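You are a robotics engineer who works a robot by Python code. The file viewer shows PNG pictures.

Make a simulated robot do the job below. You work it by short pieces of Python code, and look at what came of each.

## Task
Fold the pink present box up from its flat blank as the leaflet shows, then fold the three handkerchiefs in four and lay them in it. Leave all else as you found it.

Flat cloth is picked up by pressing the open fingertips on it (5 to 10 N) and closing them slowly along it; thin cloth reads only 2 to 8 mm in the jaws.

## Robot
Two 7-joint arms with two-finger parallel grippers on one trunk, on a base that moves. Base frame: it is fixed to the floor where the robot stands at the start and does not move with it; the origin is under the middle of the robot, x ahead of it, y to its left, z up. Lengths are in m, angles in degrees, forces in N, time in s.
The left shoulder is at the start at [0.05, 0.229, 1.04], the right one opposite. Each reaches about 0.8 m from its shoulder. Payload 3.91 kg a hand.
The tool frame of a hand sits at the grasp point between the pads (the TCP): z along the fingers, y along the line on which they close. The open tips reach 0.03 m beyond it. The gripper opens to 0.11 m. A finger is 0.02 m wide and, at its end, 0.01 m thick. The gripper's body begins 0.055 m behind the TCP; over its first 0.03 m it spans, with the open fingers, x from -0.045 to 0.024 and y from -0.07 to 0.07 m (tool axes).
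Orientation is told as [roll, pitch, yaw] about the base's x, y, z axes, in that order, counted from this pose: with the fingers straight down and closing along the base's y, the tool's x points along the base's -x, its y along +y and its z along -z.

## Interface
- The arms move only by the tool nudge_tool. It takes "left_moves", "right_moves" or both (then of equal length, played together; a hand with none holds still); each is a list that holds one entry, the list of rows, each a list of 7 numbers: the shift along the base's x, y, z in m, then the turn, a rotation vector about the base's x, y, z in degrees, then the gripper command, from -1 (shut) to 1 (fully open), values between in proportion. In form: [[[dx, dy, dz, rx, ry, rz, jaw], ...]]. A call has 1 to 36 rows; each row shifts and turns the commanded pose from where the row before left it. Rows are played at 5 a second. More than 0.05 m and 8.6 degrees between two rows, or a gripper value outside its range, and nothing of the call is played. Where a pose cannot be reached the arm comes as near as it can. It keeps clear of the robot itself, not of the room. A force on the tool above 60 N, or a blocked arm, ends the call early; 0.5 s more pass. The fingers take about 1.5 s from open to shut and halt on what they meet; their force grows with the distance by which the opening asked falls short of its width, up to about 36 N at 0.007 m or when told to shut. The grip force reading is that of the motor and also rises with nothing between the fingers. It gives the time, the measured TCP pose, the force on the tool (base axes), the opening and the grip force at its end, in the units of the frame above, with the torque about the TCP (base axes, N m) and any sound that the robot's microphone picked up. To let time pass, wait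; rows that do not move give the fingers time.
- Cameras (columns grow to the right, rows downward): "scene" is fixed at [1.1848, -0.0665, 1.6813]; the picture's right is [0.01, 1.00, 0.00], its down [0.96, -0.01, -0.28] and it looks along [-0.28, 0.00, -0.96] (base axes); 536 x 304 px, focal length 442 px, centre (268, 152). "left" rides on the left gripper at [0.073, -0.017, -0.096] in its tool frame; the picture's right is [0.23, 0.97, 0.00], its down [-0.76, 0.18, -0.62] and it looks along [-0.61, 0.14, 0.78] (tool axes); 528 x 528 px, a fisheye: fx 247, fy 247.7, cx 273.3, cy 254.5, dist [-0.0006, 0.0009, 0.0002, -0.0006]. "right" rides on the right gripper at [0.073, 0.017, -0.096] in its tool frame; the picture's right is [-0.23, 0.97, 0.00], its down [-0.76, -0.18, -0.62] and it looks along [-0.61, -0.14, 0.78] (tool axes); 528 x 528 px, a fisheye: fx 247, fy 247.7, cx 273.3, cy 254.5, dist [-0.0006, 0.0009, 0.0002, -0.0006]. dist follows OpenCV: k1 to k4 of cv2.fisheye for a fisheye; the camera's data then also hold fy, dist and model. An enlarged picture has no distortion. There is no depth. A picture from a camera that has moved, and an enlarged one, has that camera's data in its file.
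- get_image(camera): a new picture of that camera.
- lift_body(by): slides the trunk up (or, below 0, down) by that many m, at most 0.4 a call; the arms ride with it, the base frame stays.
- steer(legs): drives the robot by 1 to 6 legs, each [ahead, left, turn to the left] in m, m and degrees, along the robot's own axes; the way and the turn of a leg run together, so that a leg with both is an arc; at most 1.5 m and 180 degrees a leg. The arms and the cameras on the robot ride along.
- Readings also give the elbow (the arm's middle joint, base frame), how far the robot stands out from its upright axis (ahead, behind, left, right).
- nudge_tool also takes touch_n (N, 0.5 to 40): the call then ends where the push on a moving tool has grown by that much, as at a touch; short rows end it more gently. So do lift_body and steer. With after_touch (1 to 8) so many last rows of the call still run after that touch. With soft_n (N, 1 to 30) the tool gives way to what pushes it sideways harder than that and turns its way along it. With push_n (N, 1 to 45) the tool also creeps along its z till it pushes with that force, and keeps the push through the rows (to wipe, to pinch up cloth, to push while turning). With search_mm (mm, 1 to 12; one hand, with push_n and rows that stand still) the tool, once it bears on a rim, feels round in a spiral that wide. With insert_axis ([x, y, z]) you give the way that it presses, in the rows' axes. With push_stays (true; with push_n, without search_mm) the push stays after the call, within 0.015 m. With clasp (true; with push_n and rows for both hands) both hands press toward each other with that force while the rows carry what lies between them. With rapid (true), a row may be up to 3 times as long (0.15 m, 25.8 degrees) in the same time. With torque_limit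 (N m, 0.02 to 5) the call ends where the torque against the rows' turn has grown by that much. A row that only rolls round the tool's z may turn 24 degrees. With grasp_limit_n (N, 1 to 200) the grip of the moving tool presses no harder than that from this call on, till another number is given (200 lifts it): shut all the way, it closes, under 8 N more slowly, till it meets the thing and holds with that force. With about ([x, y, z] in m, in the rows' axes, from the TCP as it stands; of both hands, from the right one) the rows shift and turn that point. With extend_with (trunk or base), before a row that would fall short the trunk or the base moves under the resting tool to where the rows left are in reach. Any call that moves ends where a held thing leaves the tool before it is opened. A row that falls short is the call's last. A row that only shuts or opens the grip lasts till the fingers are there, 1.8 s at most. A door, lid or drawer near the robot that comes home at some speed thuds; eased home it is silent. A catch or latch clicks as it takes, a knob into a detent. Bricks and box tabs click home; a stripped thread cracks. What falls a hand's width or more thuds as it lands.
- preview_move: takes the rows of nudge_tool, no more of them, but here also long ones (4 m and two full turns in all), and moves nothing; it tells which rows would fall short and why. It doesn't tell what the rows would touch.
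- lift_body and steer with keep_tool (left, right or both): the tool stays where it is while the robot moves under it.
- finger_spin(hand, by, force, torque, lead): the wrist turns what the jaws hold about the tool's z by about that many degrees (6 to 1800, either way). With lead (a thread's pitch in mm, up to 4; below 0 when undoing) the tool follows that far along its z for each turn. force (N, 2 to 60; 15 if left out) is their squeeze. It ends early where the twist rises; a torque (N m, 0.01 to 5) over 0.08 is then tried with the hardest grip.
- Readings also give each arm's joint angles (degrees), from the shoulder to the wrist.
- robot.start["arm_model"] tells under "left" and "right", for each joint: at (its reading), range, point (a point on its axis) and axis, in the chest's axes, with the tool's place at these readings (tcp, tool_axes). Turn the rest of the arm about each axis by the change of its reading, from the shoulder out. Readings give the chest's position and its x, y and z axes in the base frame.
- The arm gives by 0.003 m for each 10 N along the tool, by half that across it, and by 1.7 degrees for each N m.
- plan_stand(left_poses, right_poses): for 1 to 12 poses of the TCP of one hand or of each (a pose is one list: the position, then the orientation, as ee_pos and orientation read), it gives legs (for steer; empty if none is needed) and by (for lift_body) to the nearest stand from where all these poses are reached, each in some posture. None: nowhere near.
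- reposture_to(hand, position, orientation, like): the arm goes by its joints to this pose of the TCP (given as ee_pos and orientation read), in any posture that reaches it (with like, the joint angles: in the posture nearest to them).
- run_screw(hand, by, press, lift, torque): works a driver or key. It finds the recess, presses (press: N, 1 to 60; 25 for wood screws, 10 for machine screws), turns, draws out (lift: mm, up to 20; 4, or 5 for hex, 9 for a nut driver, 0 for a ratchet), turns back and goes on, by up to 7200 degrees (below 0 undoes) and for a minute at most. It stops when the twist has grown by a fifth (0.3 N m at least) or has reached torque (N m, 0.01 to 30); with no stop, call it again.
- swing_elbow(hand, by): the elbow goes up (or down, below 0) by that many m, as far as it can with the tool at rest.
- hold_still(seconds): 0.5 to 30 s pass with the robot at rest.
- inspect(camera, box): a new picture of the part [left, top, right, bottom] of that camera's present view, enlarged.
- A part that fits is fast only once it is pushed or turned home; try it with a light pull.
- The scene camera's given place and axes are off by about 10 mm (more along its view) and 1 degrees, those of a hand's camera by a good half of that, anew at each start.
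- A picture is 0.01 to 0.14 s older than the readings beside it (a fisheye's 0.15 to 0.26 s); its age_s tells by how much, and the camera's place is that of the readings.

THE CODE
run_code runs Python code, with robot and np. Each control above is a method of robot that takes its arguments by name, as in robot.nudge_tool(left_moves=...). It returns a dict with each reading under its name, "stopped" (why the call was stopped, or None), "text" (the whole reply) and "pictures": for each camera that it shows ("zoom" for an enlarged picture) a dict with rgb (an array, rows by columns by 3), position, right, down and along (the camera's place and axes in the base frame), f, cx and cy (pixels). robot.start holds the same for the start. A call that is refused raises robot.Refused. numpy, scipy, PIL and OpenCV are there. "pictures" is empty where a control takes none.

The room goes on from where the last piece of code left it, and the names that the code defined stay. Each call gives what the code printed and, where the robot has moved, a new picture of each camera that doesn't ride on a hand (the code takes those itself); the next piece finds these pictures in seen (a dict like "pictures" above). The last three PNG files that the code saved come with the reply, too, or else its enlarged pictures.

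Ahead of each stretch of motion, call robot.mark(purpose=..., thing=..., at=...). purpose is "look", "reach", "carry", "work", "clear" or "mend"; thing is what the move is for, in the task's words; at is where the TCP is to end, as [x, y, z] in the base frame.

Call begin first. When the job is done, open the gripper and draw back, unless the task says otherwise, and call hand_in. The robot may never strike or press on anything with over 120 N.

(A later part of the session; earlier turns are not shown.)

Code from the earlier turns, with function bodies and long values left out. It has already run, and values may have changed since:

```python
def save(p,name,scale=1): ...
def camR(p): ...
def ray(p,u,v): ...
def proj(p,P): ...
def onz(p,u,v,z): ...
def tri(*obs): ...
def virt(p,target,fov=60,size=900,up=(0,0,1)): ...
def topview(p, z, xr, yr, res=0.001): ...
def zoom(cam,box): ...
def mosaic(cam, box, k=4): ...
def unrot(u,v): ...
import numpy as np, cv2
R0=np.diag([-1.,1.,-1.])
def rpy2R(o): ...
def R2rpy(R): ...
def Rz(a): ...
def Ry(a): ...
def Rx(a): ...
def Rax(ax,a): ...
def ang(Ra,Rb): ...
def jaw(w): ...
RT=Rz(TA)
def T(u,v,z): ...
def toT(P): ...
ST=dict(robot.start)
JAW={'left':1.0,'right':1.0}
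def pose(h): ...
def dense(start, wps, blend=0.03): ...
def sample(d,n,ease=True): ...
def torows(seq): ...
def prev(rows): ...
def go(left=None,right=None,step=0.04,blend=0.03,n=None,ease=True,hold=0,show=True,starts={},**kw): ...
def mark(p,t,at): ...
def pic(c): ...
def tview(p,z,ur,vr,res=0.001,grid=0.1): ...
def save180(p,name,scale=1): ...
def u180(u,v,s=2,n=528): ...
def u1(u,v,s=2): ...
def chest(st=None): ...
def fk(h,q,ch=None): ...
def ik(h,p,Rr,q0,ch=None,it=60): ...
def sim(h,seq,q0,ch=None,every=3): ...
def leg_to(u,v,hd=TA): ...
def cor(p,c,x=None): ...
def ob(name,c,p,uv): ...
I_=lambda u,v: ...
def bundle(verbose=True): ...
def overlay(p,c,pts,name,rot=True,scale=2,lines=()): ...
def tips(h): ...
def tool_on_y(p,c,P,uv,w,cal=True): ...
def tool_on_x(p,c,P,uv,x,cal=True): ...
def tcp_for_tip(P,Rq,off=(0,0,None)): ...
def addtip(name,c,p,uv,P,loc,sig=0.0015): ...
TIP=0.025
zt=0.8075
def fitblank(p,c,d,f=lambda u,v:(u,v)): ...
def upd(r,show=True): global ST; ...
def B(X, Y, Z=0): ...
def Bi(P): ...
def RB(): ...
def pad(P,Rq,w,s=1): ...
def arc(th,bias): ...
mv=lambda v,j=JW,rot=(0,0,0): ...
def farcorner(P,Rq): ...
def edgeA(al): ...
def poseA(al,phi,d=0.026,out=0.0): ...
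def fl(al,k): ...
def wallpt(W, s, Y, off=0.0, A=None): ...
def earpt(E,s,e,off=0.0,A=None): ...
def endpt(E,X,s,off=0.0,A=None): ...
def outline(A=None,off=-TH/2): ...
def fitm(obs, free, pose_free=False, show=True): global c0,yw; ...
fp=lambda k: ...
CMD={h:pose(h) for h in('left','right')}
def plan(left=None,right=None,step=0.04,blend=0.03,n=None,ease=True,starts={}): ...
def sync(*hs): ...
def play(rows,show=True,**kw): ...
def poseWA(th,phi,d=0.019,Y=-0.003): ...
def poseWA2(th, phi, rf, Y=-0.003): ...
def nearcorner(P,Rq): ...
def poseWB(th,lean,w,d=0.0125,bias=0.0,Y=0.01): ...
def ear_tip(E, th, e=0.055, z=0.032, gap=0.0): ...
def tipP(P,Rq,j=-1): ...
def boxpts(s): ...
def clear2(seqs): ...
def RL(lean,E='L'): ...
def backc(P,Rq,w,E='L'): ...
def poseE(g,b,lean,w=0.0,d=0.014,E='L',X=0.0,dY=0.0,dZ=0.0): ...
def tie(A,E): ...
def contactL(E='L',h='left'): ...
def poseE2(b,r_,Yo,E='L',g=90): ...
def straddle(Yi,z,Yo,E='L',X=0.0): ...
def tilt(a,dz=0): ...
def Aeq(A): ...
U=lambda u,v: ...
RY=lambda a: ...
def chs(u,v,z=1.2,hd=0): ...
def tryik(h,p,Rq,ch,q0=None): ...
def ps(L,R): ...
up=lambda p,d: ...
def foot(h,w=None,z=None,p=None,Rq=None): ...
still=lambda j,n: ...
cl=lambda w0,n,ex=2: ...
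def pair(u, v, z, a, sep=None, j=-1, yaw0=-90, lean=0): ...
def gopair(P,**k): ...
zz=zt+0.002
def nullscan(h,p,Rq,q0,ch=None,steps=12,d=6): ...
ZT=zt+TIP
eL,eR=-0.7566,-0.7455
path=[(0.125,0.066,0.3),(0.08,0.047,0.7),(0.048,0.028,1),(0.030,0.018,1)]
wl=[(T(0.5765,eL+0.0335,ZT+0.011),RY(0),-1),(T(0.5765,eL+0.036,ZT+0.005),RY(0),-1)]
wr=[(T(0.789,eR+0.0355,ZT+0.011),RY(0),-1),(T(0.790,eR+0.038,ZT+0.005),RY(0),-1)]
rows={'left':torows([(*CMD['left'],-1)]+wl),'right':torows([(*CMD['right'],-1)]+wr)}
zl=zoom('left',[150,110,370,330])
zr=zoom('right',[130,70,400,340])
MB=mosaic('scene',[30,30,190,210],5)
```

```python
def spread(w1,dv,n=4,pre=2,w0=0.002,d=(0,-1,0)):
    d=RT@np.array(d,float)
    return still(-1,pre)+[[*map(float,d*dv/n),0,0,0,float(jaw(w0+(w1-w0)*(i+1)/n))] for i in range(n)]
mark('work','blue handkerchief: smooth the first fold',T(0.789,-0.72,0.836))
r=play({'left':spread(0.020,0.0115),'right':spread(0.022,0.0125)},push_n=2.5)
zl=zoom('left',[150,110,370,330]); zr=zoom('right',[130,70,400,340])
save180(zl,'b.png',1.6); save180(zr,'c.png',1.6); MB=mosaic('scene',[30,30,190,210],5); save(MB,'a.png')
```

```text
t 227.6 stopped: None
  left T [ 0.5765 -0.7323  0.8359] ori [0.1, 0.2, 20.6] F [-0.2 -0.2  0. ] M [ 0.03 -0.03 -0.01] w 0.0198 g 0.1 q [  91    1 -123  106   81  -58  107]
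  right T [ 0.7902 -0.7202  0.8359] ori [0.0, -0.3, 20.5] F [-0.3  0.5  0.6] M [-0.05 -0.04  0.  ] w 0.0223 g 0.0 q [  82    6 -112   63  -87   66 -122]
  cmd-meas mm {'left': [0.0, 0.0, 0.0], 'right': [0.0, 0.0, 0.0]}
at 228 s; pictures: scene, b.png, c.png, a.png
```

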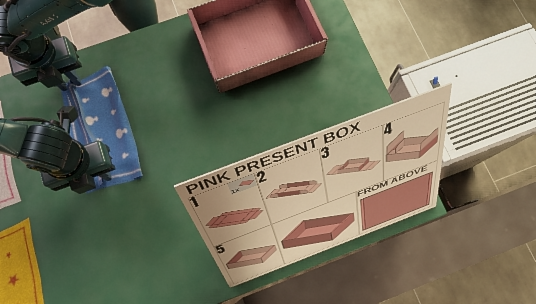

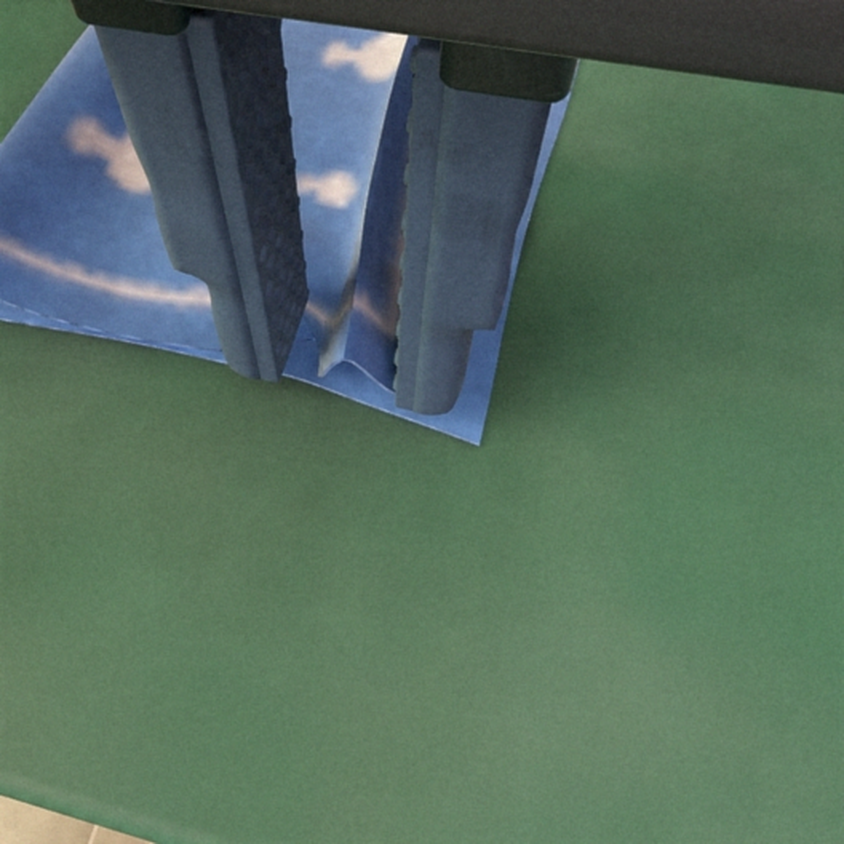

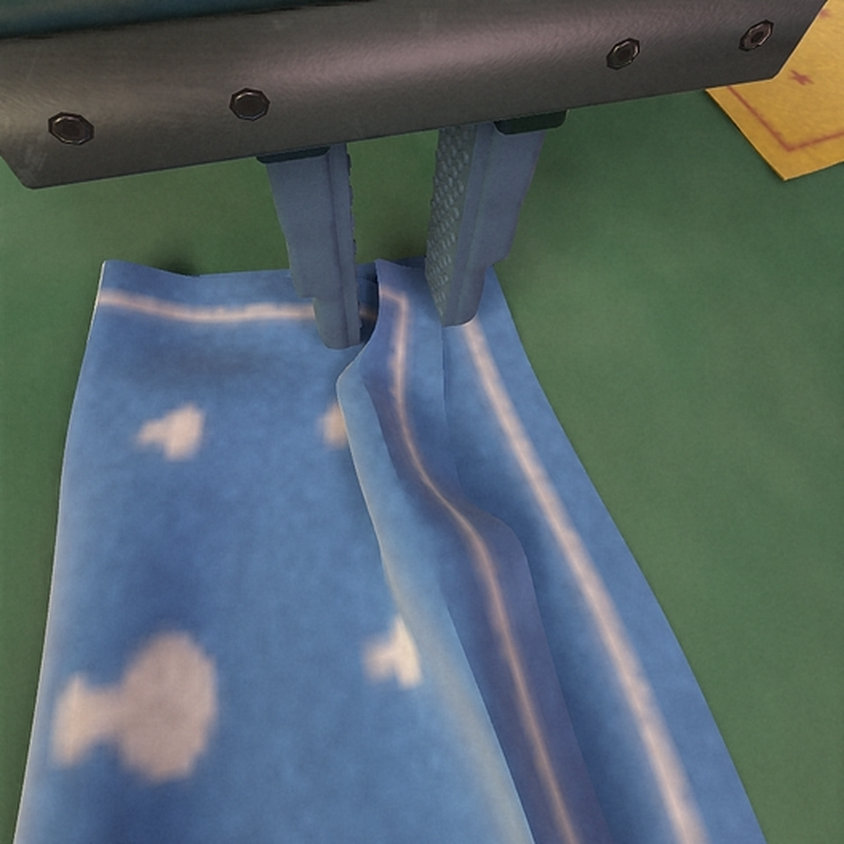

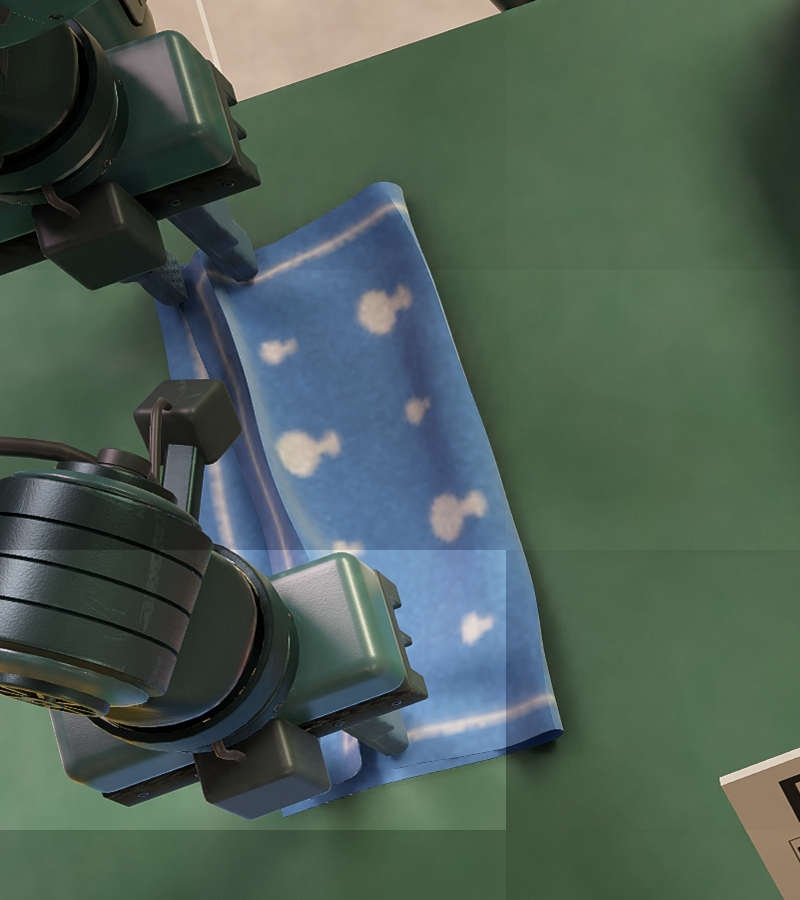

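```python
tv_=lambda v,j:[*map(float,RT@np.array(v,float)),0,0,0,float(j)]
jl,jr=JAW['left'],JAW['right']
mark('work','blue handkerchief: smooth the first fold',T(0.79,-0.72,0.835))
r=play({'left':[tv_((0,0.001,0.008),jl),tv_((0,0.007,0.001),jl),tv_((0,0.001,-0.008),jl)],'right':[tv_((0.002,0.001,0.008),jr),tv_((0.002,0.008,0.001),jr),tv_((0,0.001,-0.008),jr)]},show=False)
r=play({'left':still(jl,4),'right':still(jr,4)},push_n=3)
zl=zoom('left',[150,110,370,330]); zr=zoom('right',[130,70,400,340])
save180(zl,'b.png',1.6); save180(zr,'c.png',1.6)
```

```text
t 229.5 stopped: None
  left T [ 0.5762 -0.7235  0.8336] ori [0.1, 0.1, 20.7] F [-0.1 -0.2  1.4] M [-0.04 -0.01  0.  ] w 0.0198 g 0.3 q [  91    2 -124  107   80  -58  107]
  right T [ 0.7942 -0.7101  0.836 ] ori [0.0, -0.3, 20.5] F [-1.  -0.6  4.2] M [ 0.02 -0.03  0.  ] w 0.0223 g 0.1 q [  82    4 -111   60  -87   67 -123]
  cmd-meas mm {'left': [0.0, 0.0, 0.0], 'right': [0.0, 0.0, 0.0]}
at 230 s; pictures: scene, b.png, c.png
```

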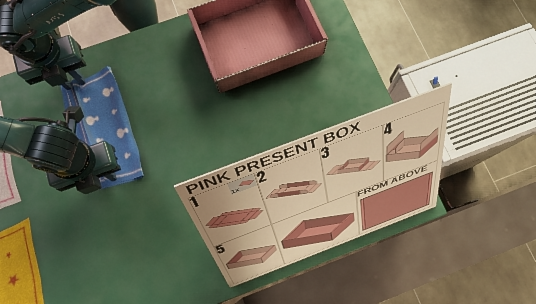

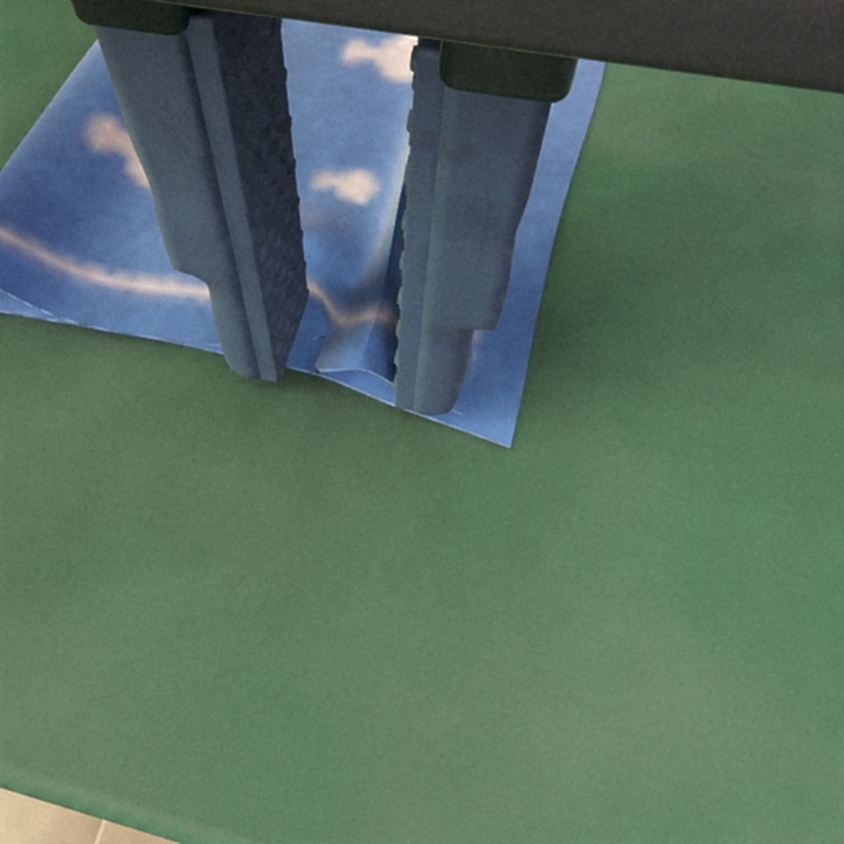

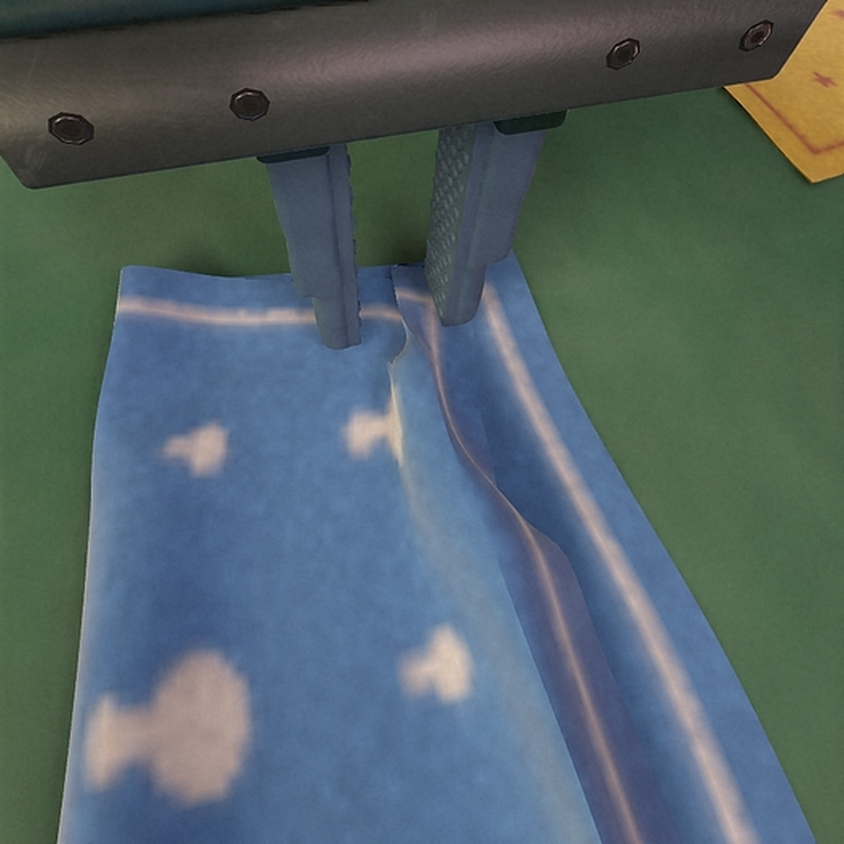

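```python
r=play({'left':[tv_((0,-0.002,-0.0007),jaw(0.024)),tv_((0,-0.0025,0),jaw(0.028)),tv_((0,-0.0025,0),jaw(0.032))],'right':[tv_((0,-0.0025,0),jaw(0.027)),tv_((0,-0.0025,0),jaw(0.032)),tv_((0,-0.003,0),jaw(0.037))]})
zl=zoom('left',[150,110,370,330]); zr=zoom('right',[130,70,400,340])
save180(zl,'b.png',1.6); save180(zr,'c.png',1.6); MB=mosaic('scene',[30,30,190,210],5); save(MB,'a.png')
```

```text
t 230.5 stopped: None
  left T [ 0.5763 -0.73    0.833 ] ori [0.0, 0.0, 20.7] F [0.1 0.7 2.8] M [-0.01 -0.03  0.01] w 0.0315 g 0.1 q [  90    1 -123  106   80  -58  108]
  right T [ 0.7938 -0.7179  0.8355] ori [0.3, -0.5, 20.5] F [-0.5  1.2  2.4] M [-0.02 -0.05  0.01] w 0.037 g 0.2 q [  82    5 -111   62  -87   66 -122]
  cmd-meas mm {'left': [-0.2, -0.5, -0.1], 'right': [0.3, -0.2, 0.5]}
at 231 s; pictures: scene, b.png, c.png, a.png
```

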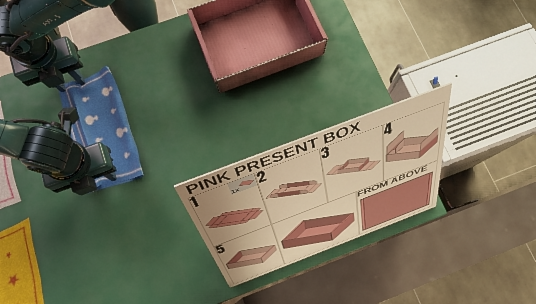

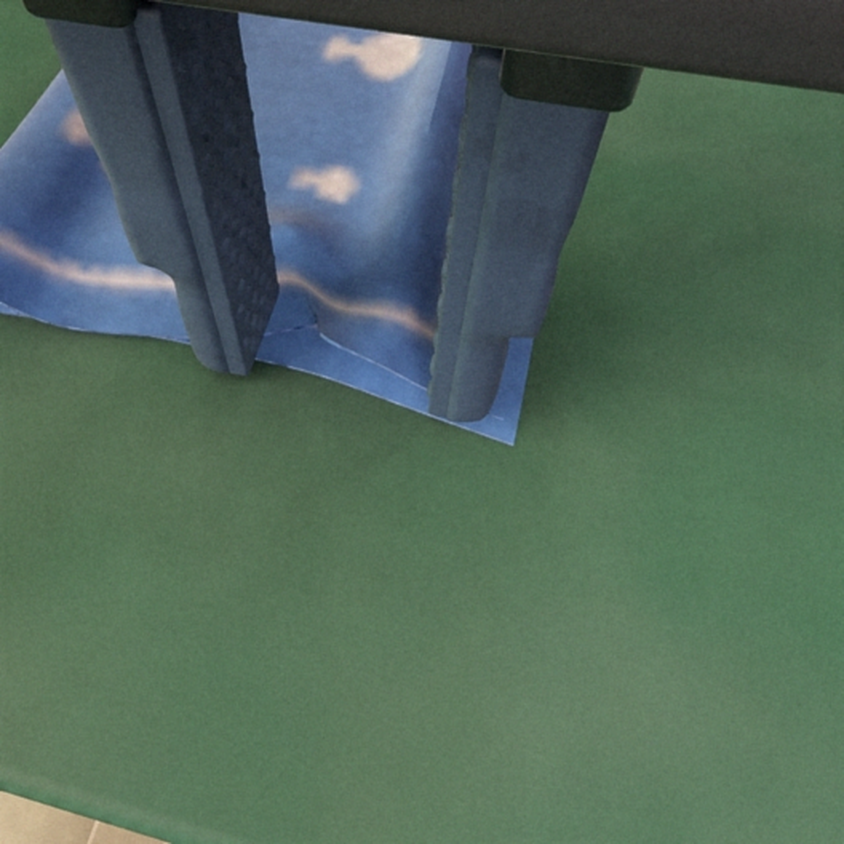

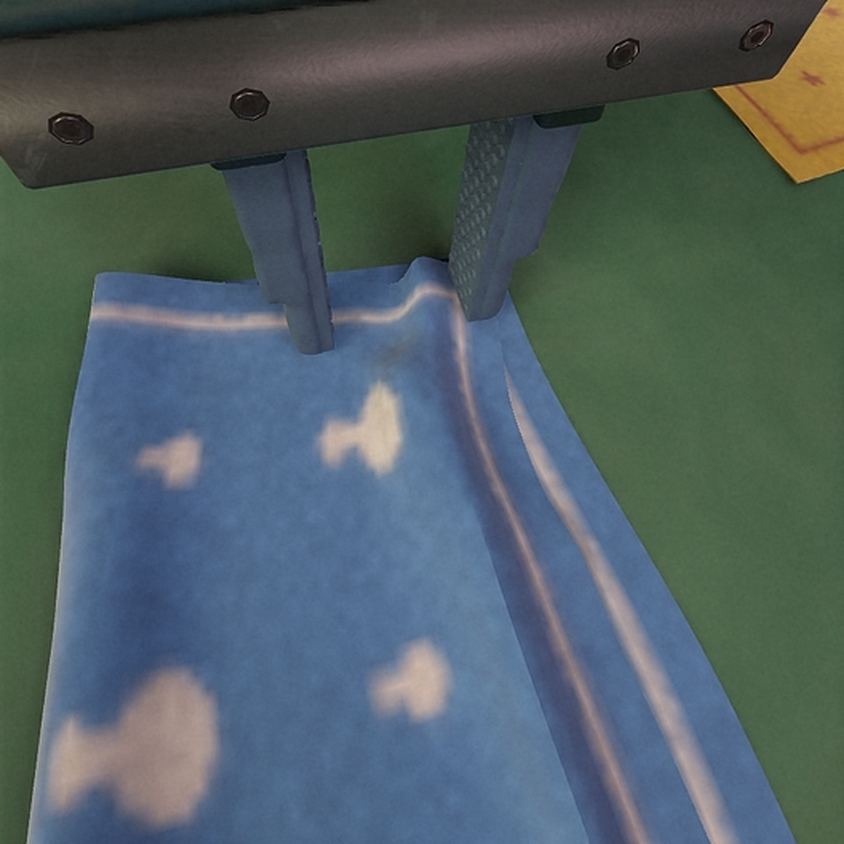

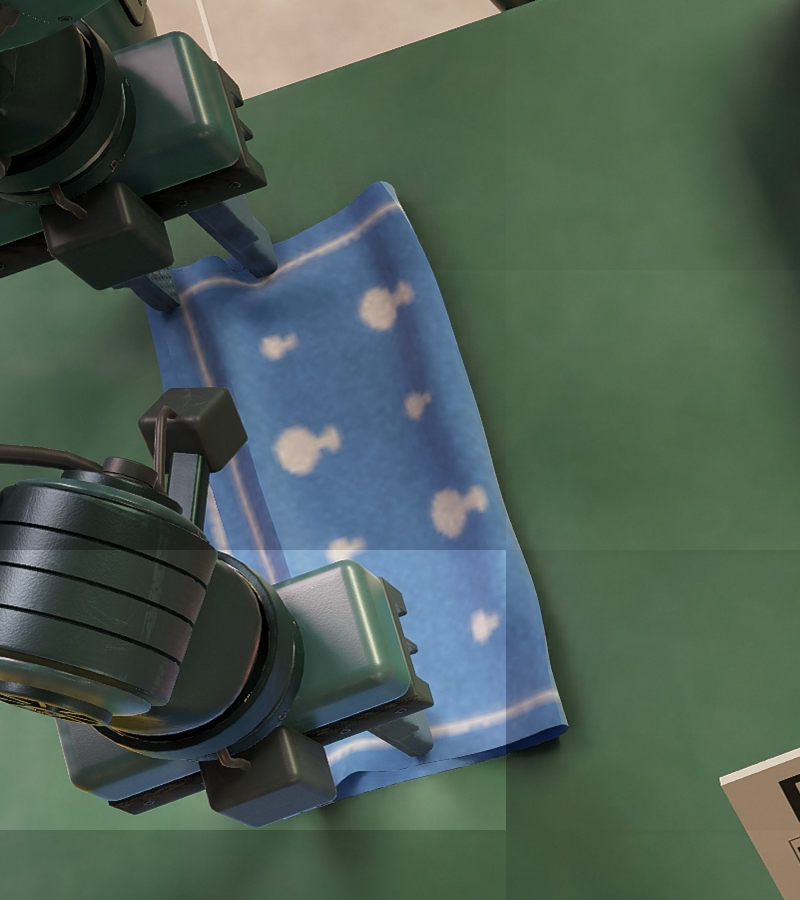

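```python
sync()
S=cor(MB,'scene')
for nm,a,z in(('crease near top',(385,182),0.012),('crease near side',(398,200),0.008),('crease mid',(490,445),0.008),('crease far',(567,727),0.008),('near edge',(300,238),0.003),('right edge',(150,320),0.002)): print(nm,toT(onz(S,*a,zt+z)).round(4))
print('NR left cam',toT(onz(cor(zl,'left'),*U(514,444),zz)).round(4))
def RH(h,yaw,lean=0,pitch=0):
    # lean: wrist outward (deg)
    return RT@Ry(pitch)@Rx(-lean if h=='left' else lean)@Rz(yaw)@R0
def tp(h,u,v,hh,yaw,lean=0,j=-1):
    Rq=RH(h,yaw,lean); return (T(u,v,zt+hh)-TIP*Rq[:,2],Rq,j)
print(toT(RH('left',-90,10)[:,2]),toT(RH('right',90,10)[:,2]),toT(RH('right',90,10)[:,0]))
for lean,sep,yr in((0,0.098,88),(4,0.098,88),(8,0.098,88),(12,0.098,88)):
    j=jaw(0.036); vR=-0.742; vL=vR+sep
    wl=[tp('left',0.576,-0.725,0.03,0,0,j),tp('left',0.585,vL+0.02,0.05,-80,lean,j),tp('left',0.592,vL,0.015,-90,lean,j),tp('left',0.592,vL,0.003,-90,lean,j)]
    wr=[tp('right',0.79,-0.725,0.03,0,0,j),tp('right',0.66,vR-0.06,0.06,60,lean,j),tp('right',0.60,vR-0.025,0.035,yr-3,lean,j),tp('right',0.592,vR,0.015,yr,lean,j),tp('right',0.592,vR,0.003,yr,lean,j)]
    rows,seqs=plan(wl,wr,step=0.04); print(lean,len(rows['left']),clear2(seqs).round(3)); print(prev(rows))
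```

```text
crease near top [ 0.5662 -0.6417  0.8195]
crease near side [ 0.5737 -0.6397  0.8155]
crease mid [ 0.6926 -0.6336  0.8155]
crease far [ 0.8164 -0.6376  0.8155]
near edge [ 0.5727 -0.684   0.8105]
right edge [ 0.5855 -0.7526  0.8095]
NR left cam [ 0.5634 -0.7608  0.8095]
[ 0.     -0.1736 -0.9848] [-0.      0.1736 -0.9848] [-0.     -0.9848 -0.1736]
0 17 [0.072 0.071 0.062 0.047 0.037 0.034 0.046 0.04  0.04  0.041 0.042 0.047 0.048 0.055 0.057 0.037 0.012 0.007]
every row is in reach
4 17 [0.072 0.071 0.062 0.046 0.038 0.036 0.049 0.042 0.043 0.047 0.05  0.057 0.058 0.065 0.068 0.048 0.023 0.019]
every row is in reach
8 17 [0.072 0.071 0.062 0.046 0.037 0.039 0.051 0.045 0.046 0.053 0.058 0.067 0.069 0.076 0.079 0.059 0.035 0.03 ]
every row is in reach
12 17 [0.072 0.071 0.062 0.046 0.038 0.042 0.054 0.049 0.051 0.059 0.065 0.077 0.08  0.088 0.091 0.071 0.047 0.042]
every row is in reach
at 231 s; pictures: scene
```

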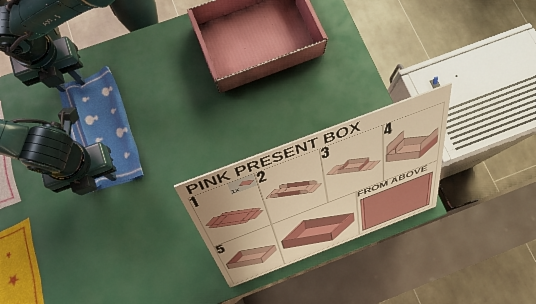

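```python
W2=0.040; j=jaw(W2); vL,vR=-0.652,-0.742; LN=6.5
wl=[tp('left',0.576,-0.728,0.028,0,0,j),tp('left',0.59,vL+0.02,0.05,-80,LN,j),tp('left',0.602,vL,0.024,-90,LN,j)]
wr=[tp('right',0.793,-0.722,0.03,0,0,j),tp('right',0.67,vR-0.06,0.06,60,LN,j),tp('right',0.61,vR-0.03,0.04,84,LN,j),tp('right',0.602,vR,0.024,87,LN,j)]
rows,seqs=plan(wl,wr,step=0.04); print(len(rows['left']),clear2(seqs).round(3)); t=prev(rows); print(t)
if 'every row' in t:
    mark('reach','blue handkerchief: corners of the short end',wr[-1][0])
    r=play(rows)
    zl=zoom('left',[150,110,390,350]); zr=zoom('right',[150,110,390,350])
    overlay(zl,'left',[],'b.png',scale=1.6,lines=foot('left',z=zt+0.003)); overlay(zr,'right',[],'c.png',scale=1.6,lines=foot('right',z=zt+0.003))
    MB=mosaic('scene',[0,0,200,210],4); save(MB,'a.png')
```

```text
16 [0.072 0.072 0.064 0.048 0.04  0.039 0.049 0.044 0.047 0.051 0.057 0.061 0.063 0.072 0.062 0.033 0.018]
every row is in reach
t 234.2 stopped: None
  left T [ 0.6019 -0.6493  0.8551] ori [-0.1, -6.5, -70.1] F [-0.  -0.1  0. ] M [ 0.02 -0.01  0.  ] w 0.0405 g 0.1 q [  96   20 -127  117   77  -50    8]
  right T [ 0.6021 -0.7455  0.855 ] ori [-0.2, -5.8, 107.1] F [-0.3  0.   0.2] M [-0.01 -0.04  0.  ] w 0.04 g 0.1 q [  88   23 -118  116 -107   59 -169]
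  cmd-meas mm {'left': [0.1, 0.1, 1.2], 'right': [-0.1, 0.6, 1.3]}
at 234 s; pictures: scene, b.png, c.png, a.png
```

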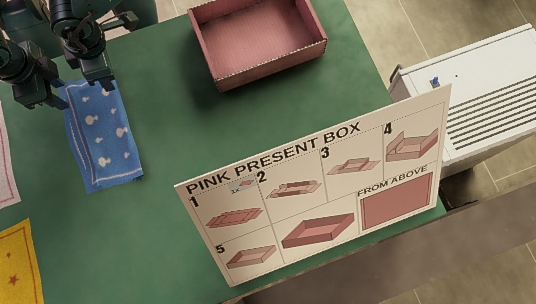

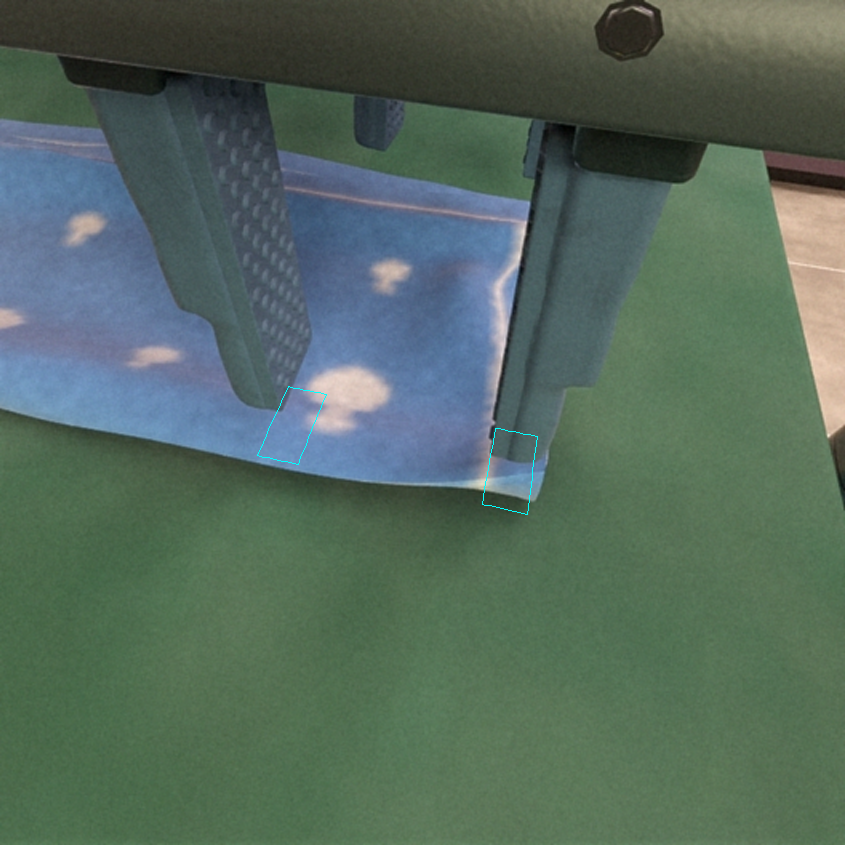

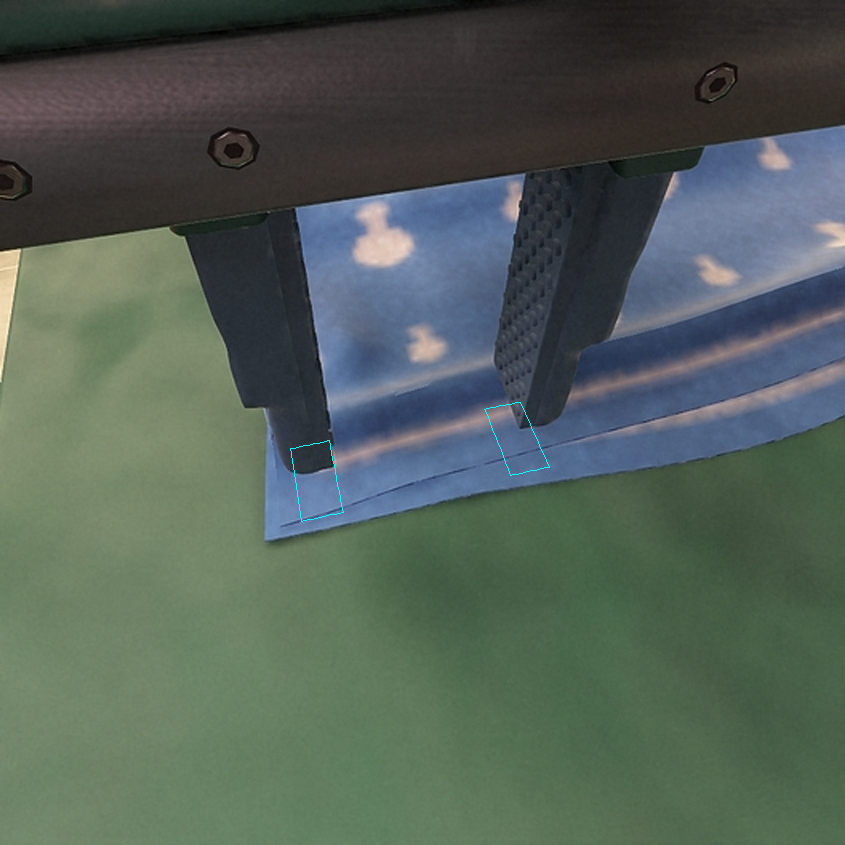

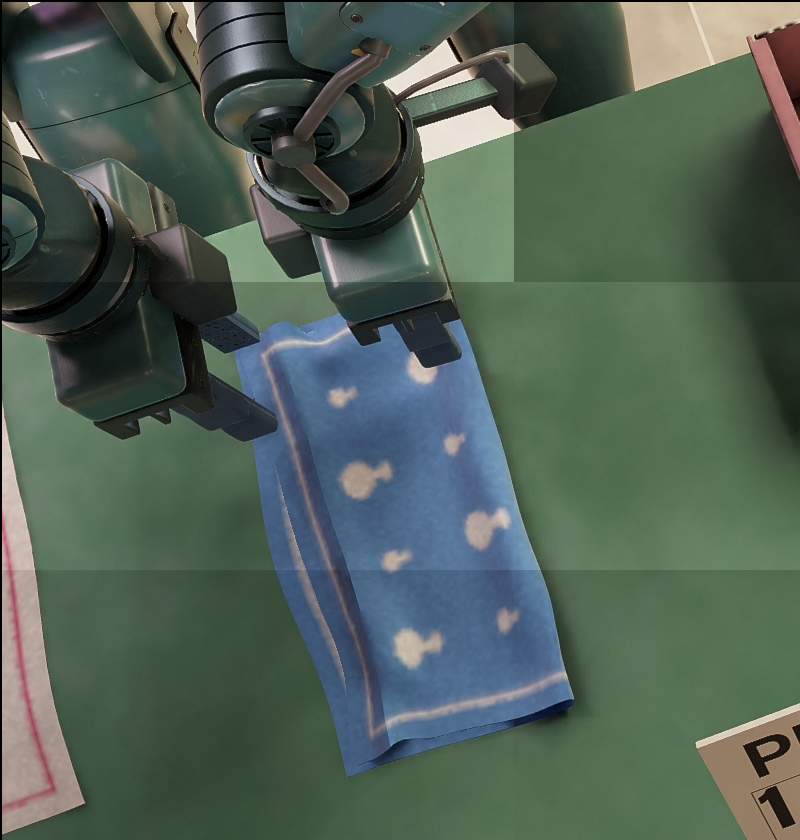

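```python
vL,vR=-0.654,-0.7365; LN=7.5
wl=[tp('left',0.602,vL,0.009,-90,LN,j)]; wr=[tp('right',0.602,vR,0.009,87,LN,j)]
rows,seqs=plan(wl,wr,n=2,ease=False); print(clear2(seqs),prev(rows))
mark('reach','blue handkerchief: corners of the short end',wr[-1][0])
r=play(rows,show=False)
mark('work','blue handkerchief: pinch up both layers',wr[-1][0])
r=play({'left':still(j,5),'right':still(j,5)},push_n=7)
zl=zoom('left',[150,110,390,350]); zr=zoom('right',[150,110,390,350]); save180(zl,'b.png',1.6); save180(zr,'c.png',1.6)
MB=mosaic('scene',[0,0,200,210],4); save(MB,'a.png')
```

```text
[0.0176 0.0154 0.0131] every row is in reach
t 236.2 stopped: None
  left T [ 0.6019 -0.6515  0.8332] ori [0.2, -7.5, -70.1] F [-0.4  1.3  9.3] M [0.14 0.02 0.01] w 0.0405 g 0.1 q [  93   20 -128  115   73  -48    9]
  right T [ 0.6022 -0.7404  0.8361] ori [-0.2, -7.1, 107.1] F [-0.4 -1.3  7.2] M [-0.06  0.1   0.01] w 0.04 g 0.2 q [  85   22 -119  114 -109   57 -169]
  cmd-meas mm {'left': [0.0, 0.0, 0.0], 'right': [0.0, 0.0, 0.0]}
at 236 s; pictures: scene, b.png, c.png, a.png
```

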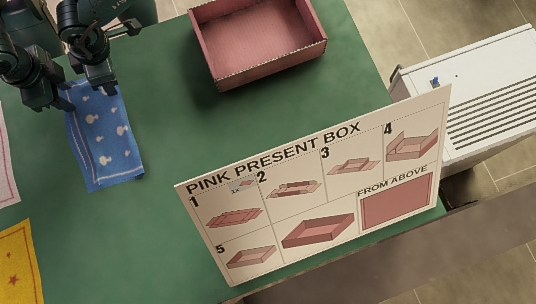

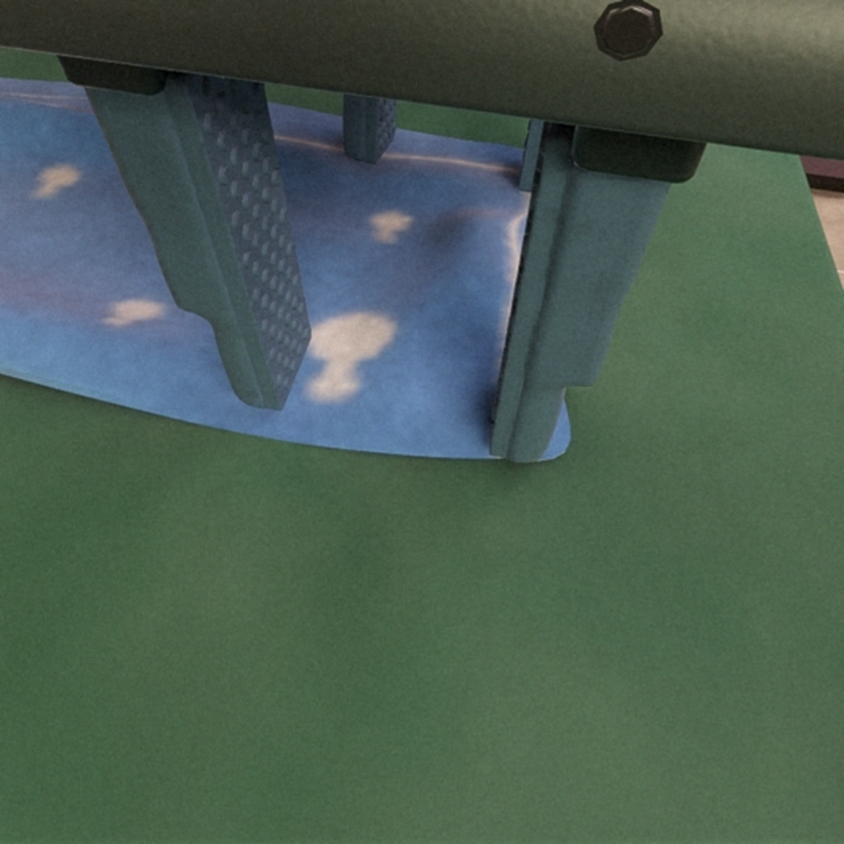

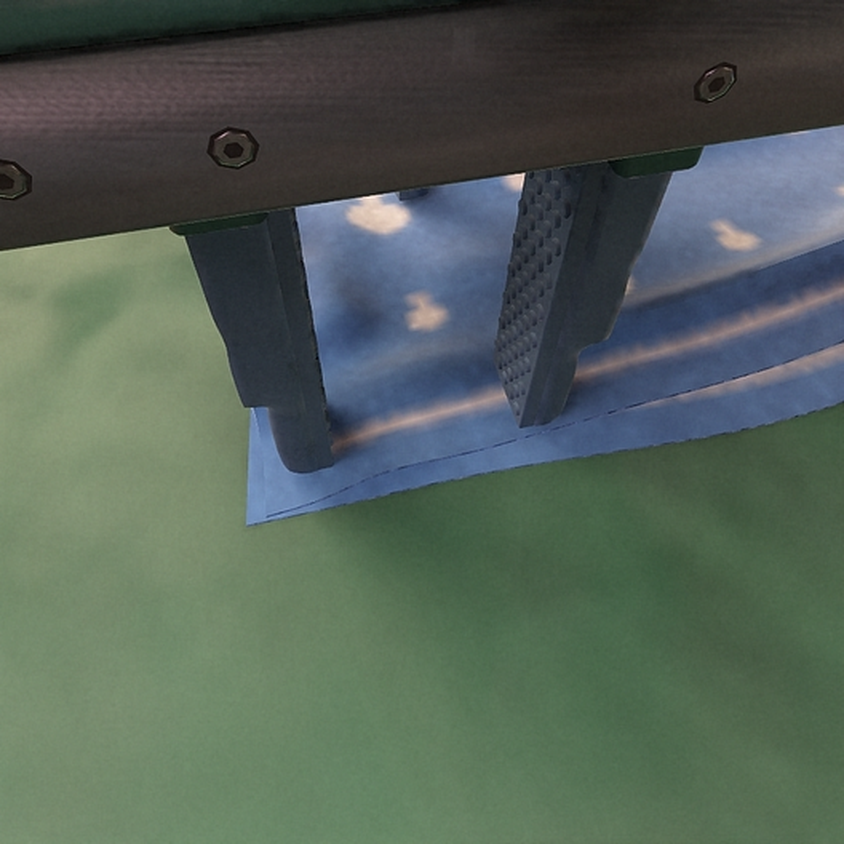

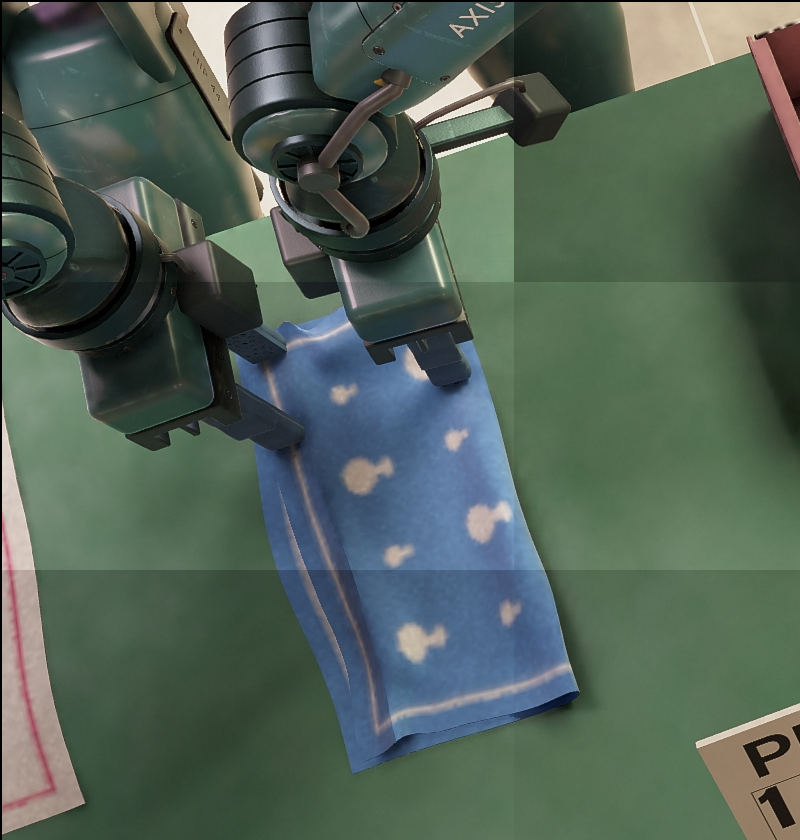

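```python
r=play({'left':cl(W2,8,1),'right':cl(W2,8,1)},push_n=7)
zl=zoom('left',[150,110,390,350]); zr=zoom('right',[150,110,390,350]); save180(zl,'b.png',1.6); save180(zr,'c.png',1.6)
MB=mosaic('scene',[0,0,200,210],4); save(MB,'a.png')
```

```text
t 244.4 stopped: None
  left T [ 0.6014 -0.6526  0.8333] ori [-0.1, -7.5, -69.9] F [-0.6 -0.6  7.2] M [0.06 0.02 0.01] w 0.0062 g 8.7 q [  93   20 -128  114   74  -48    9]
  right T [ 0.6017 -0.7393  0.8362] ori [-0.1, -7.0, 107.5] F [-1.3  1.2  6.9] M [-0.01  0.08 -0.01] w 0.0076 g 13.8 q [  85   22 -119  113 -109   57 -170]
  cmd-meas mm {'left': [0.0, 0.0, 0.0], 'right': [0.0, 0.0, 0.0]}
at 244 s; pictures: scene, b.png, c.png, a.png
```

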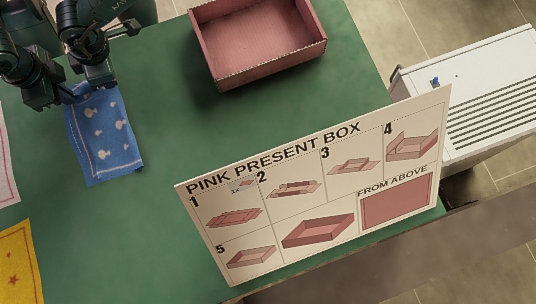

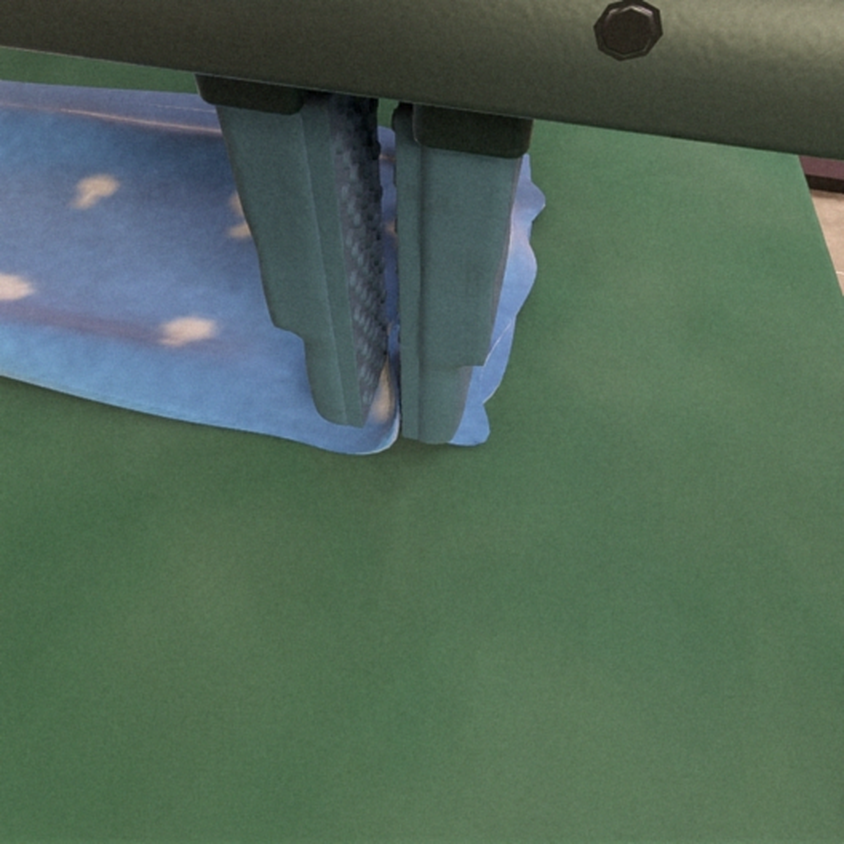

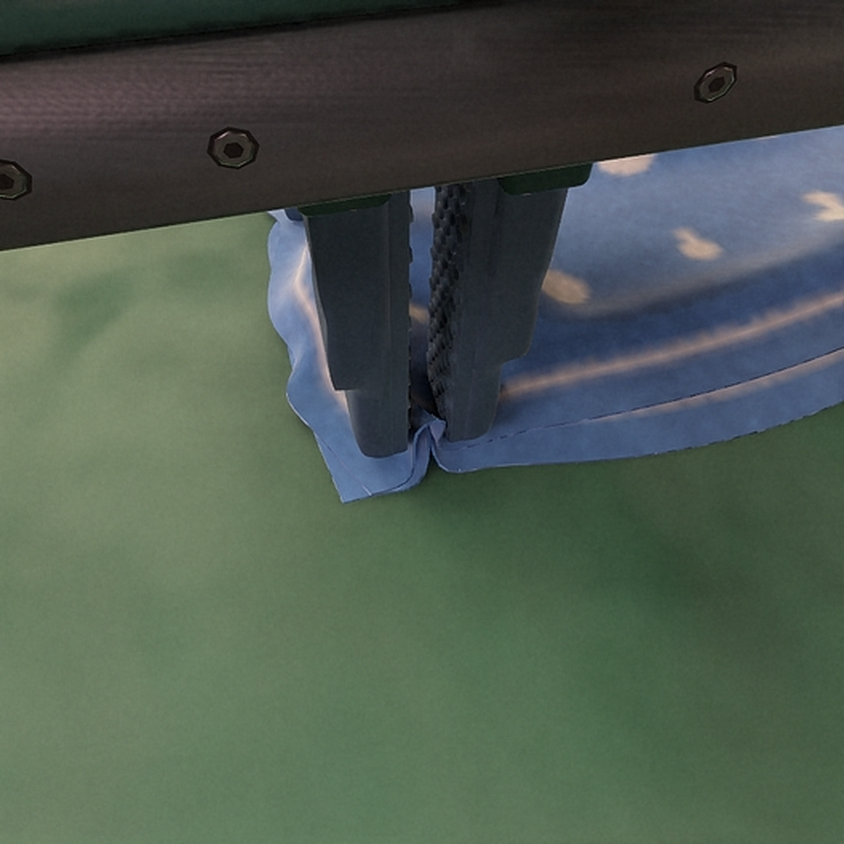

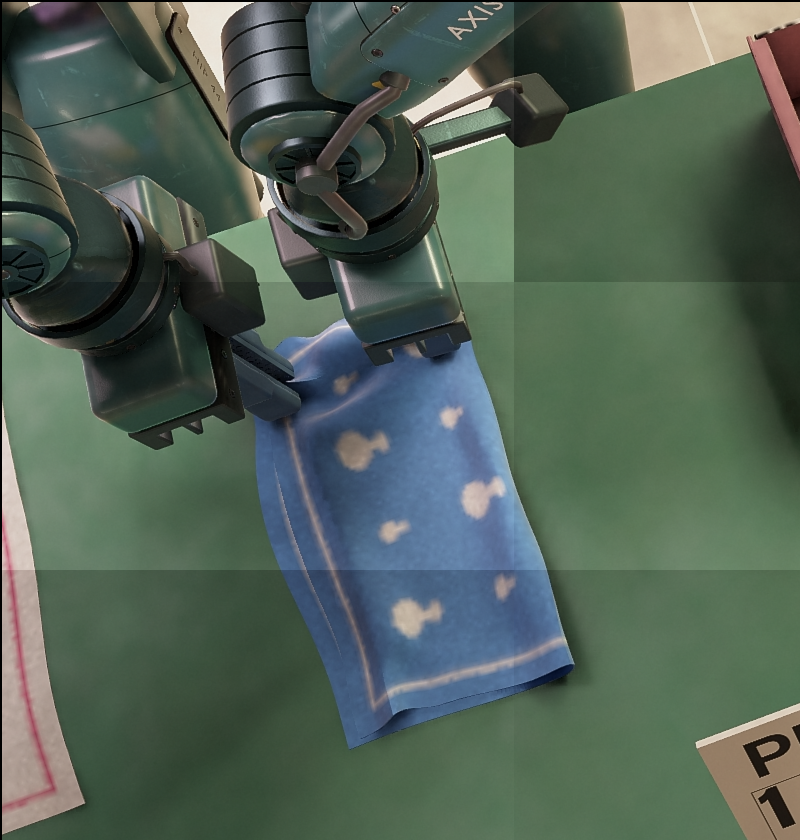

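```python
r=upd(robot.hold_still(seconds=0.6))
zl=zoom('left',[200,150,340,290]); zr=zoom('right',[200,150,340,290]); save180(zl,'b.png',1.4); save180(zr,'c.png',1.4)
```

```text
t 245.0 stopped: None
  left T [ 0.6014 -0.6526  0.8333] ori [-0.1, -7.5, -69.9] F [-0.7 -0.6  7.1] M [0.04 0.   0.01] w 0.0062 g 9.1 q [  93   20 -128  114   74  -48    9]
  right T [ 0.6017 -0.7393  0.8362] ori [-0.1, -7.0, 107.5] F [-1.3  1.3  6.8] M [-0.03  0.06 -0.01] w 0.0076 g 14.0 q [  85   22 -119  113 -109   57 -170]
at 245 s; pictures: scene, b.png, c.png
```

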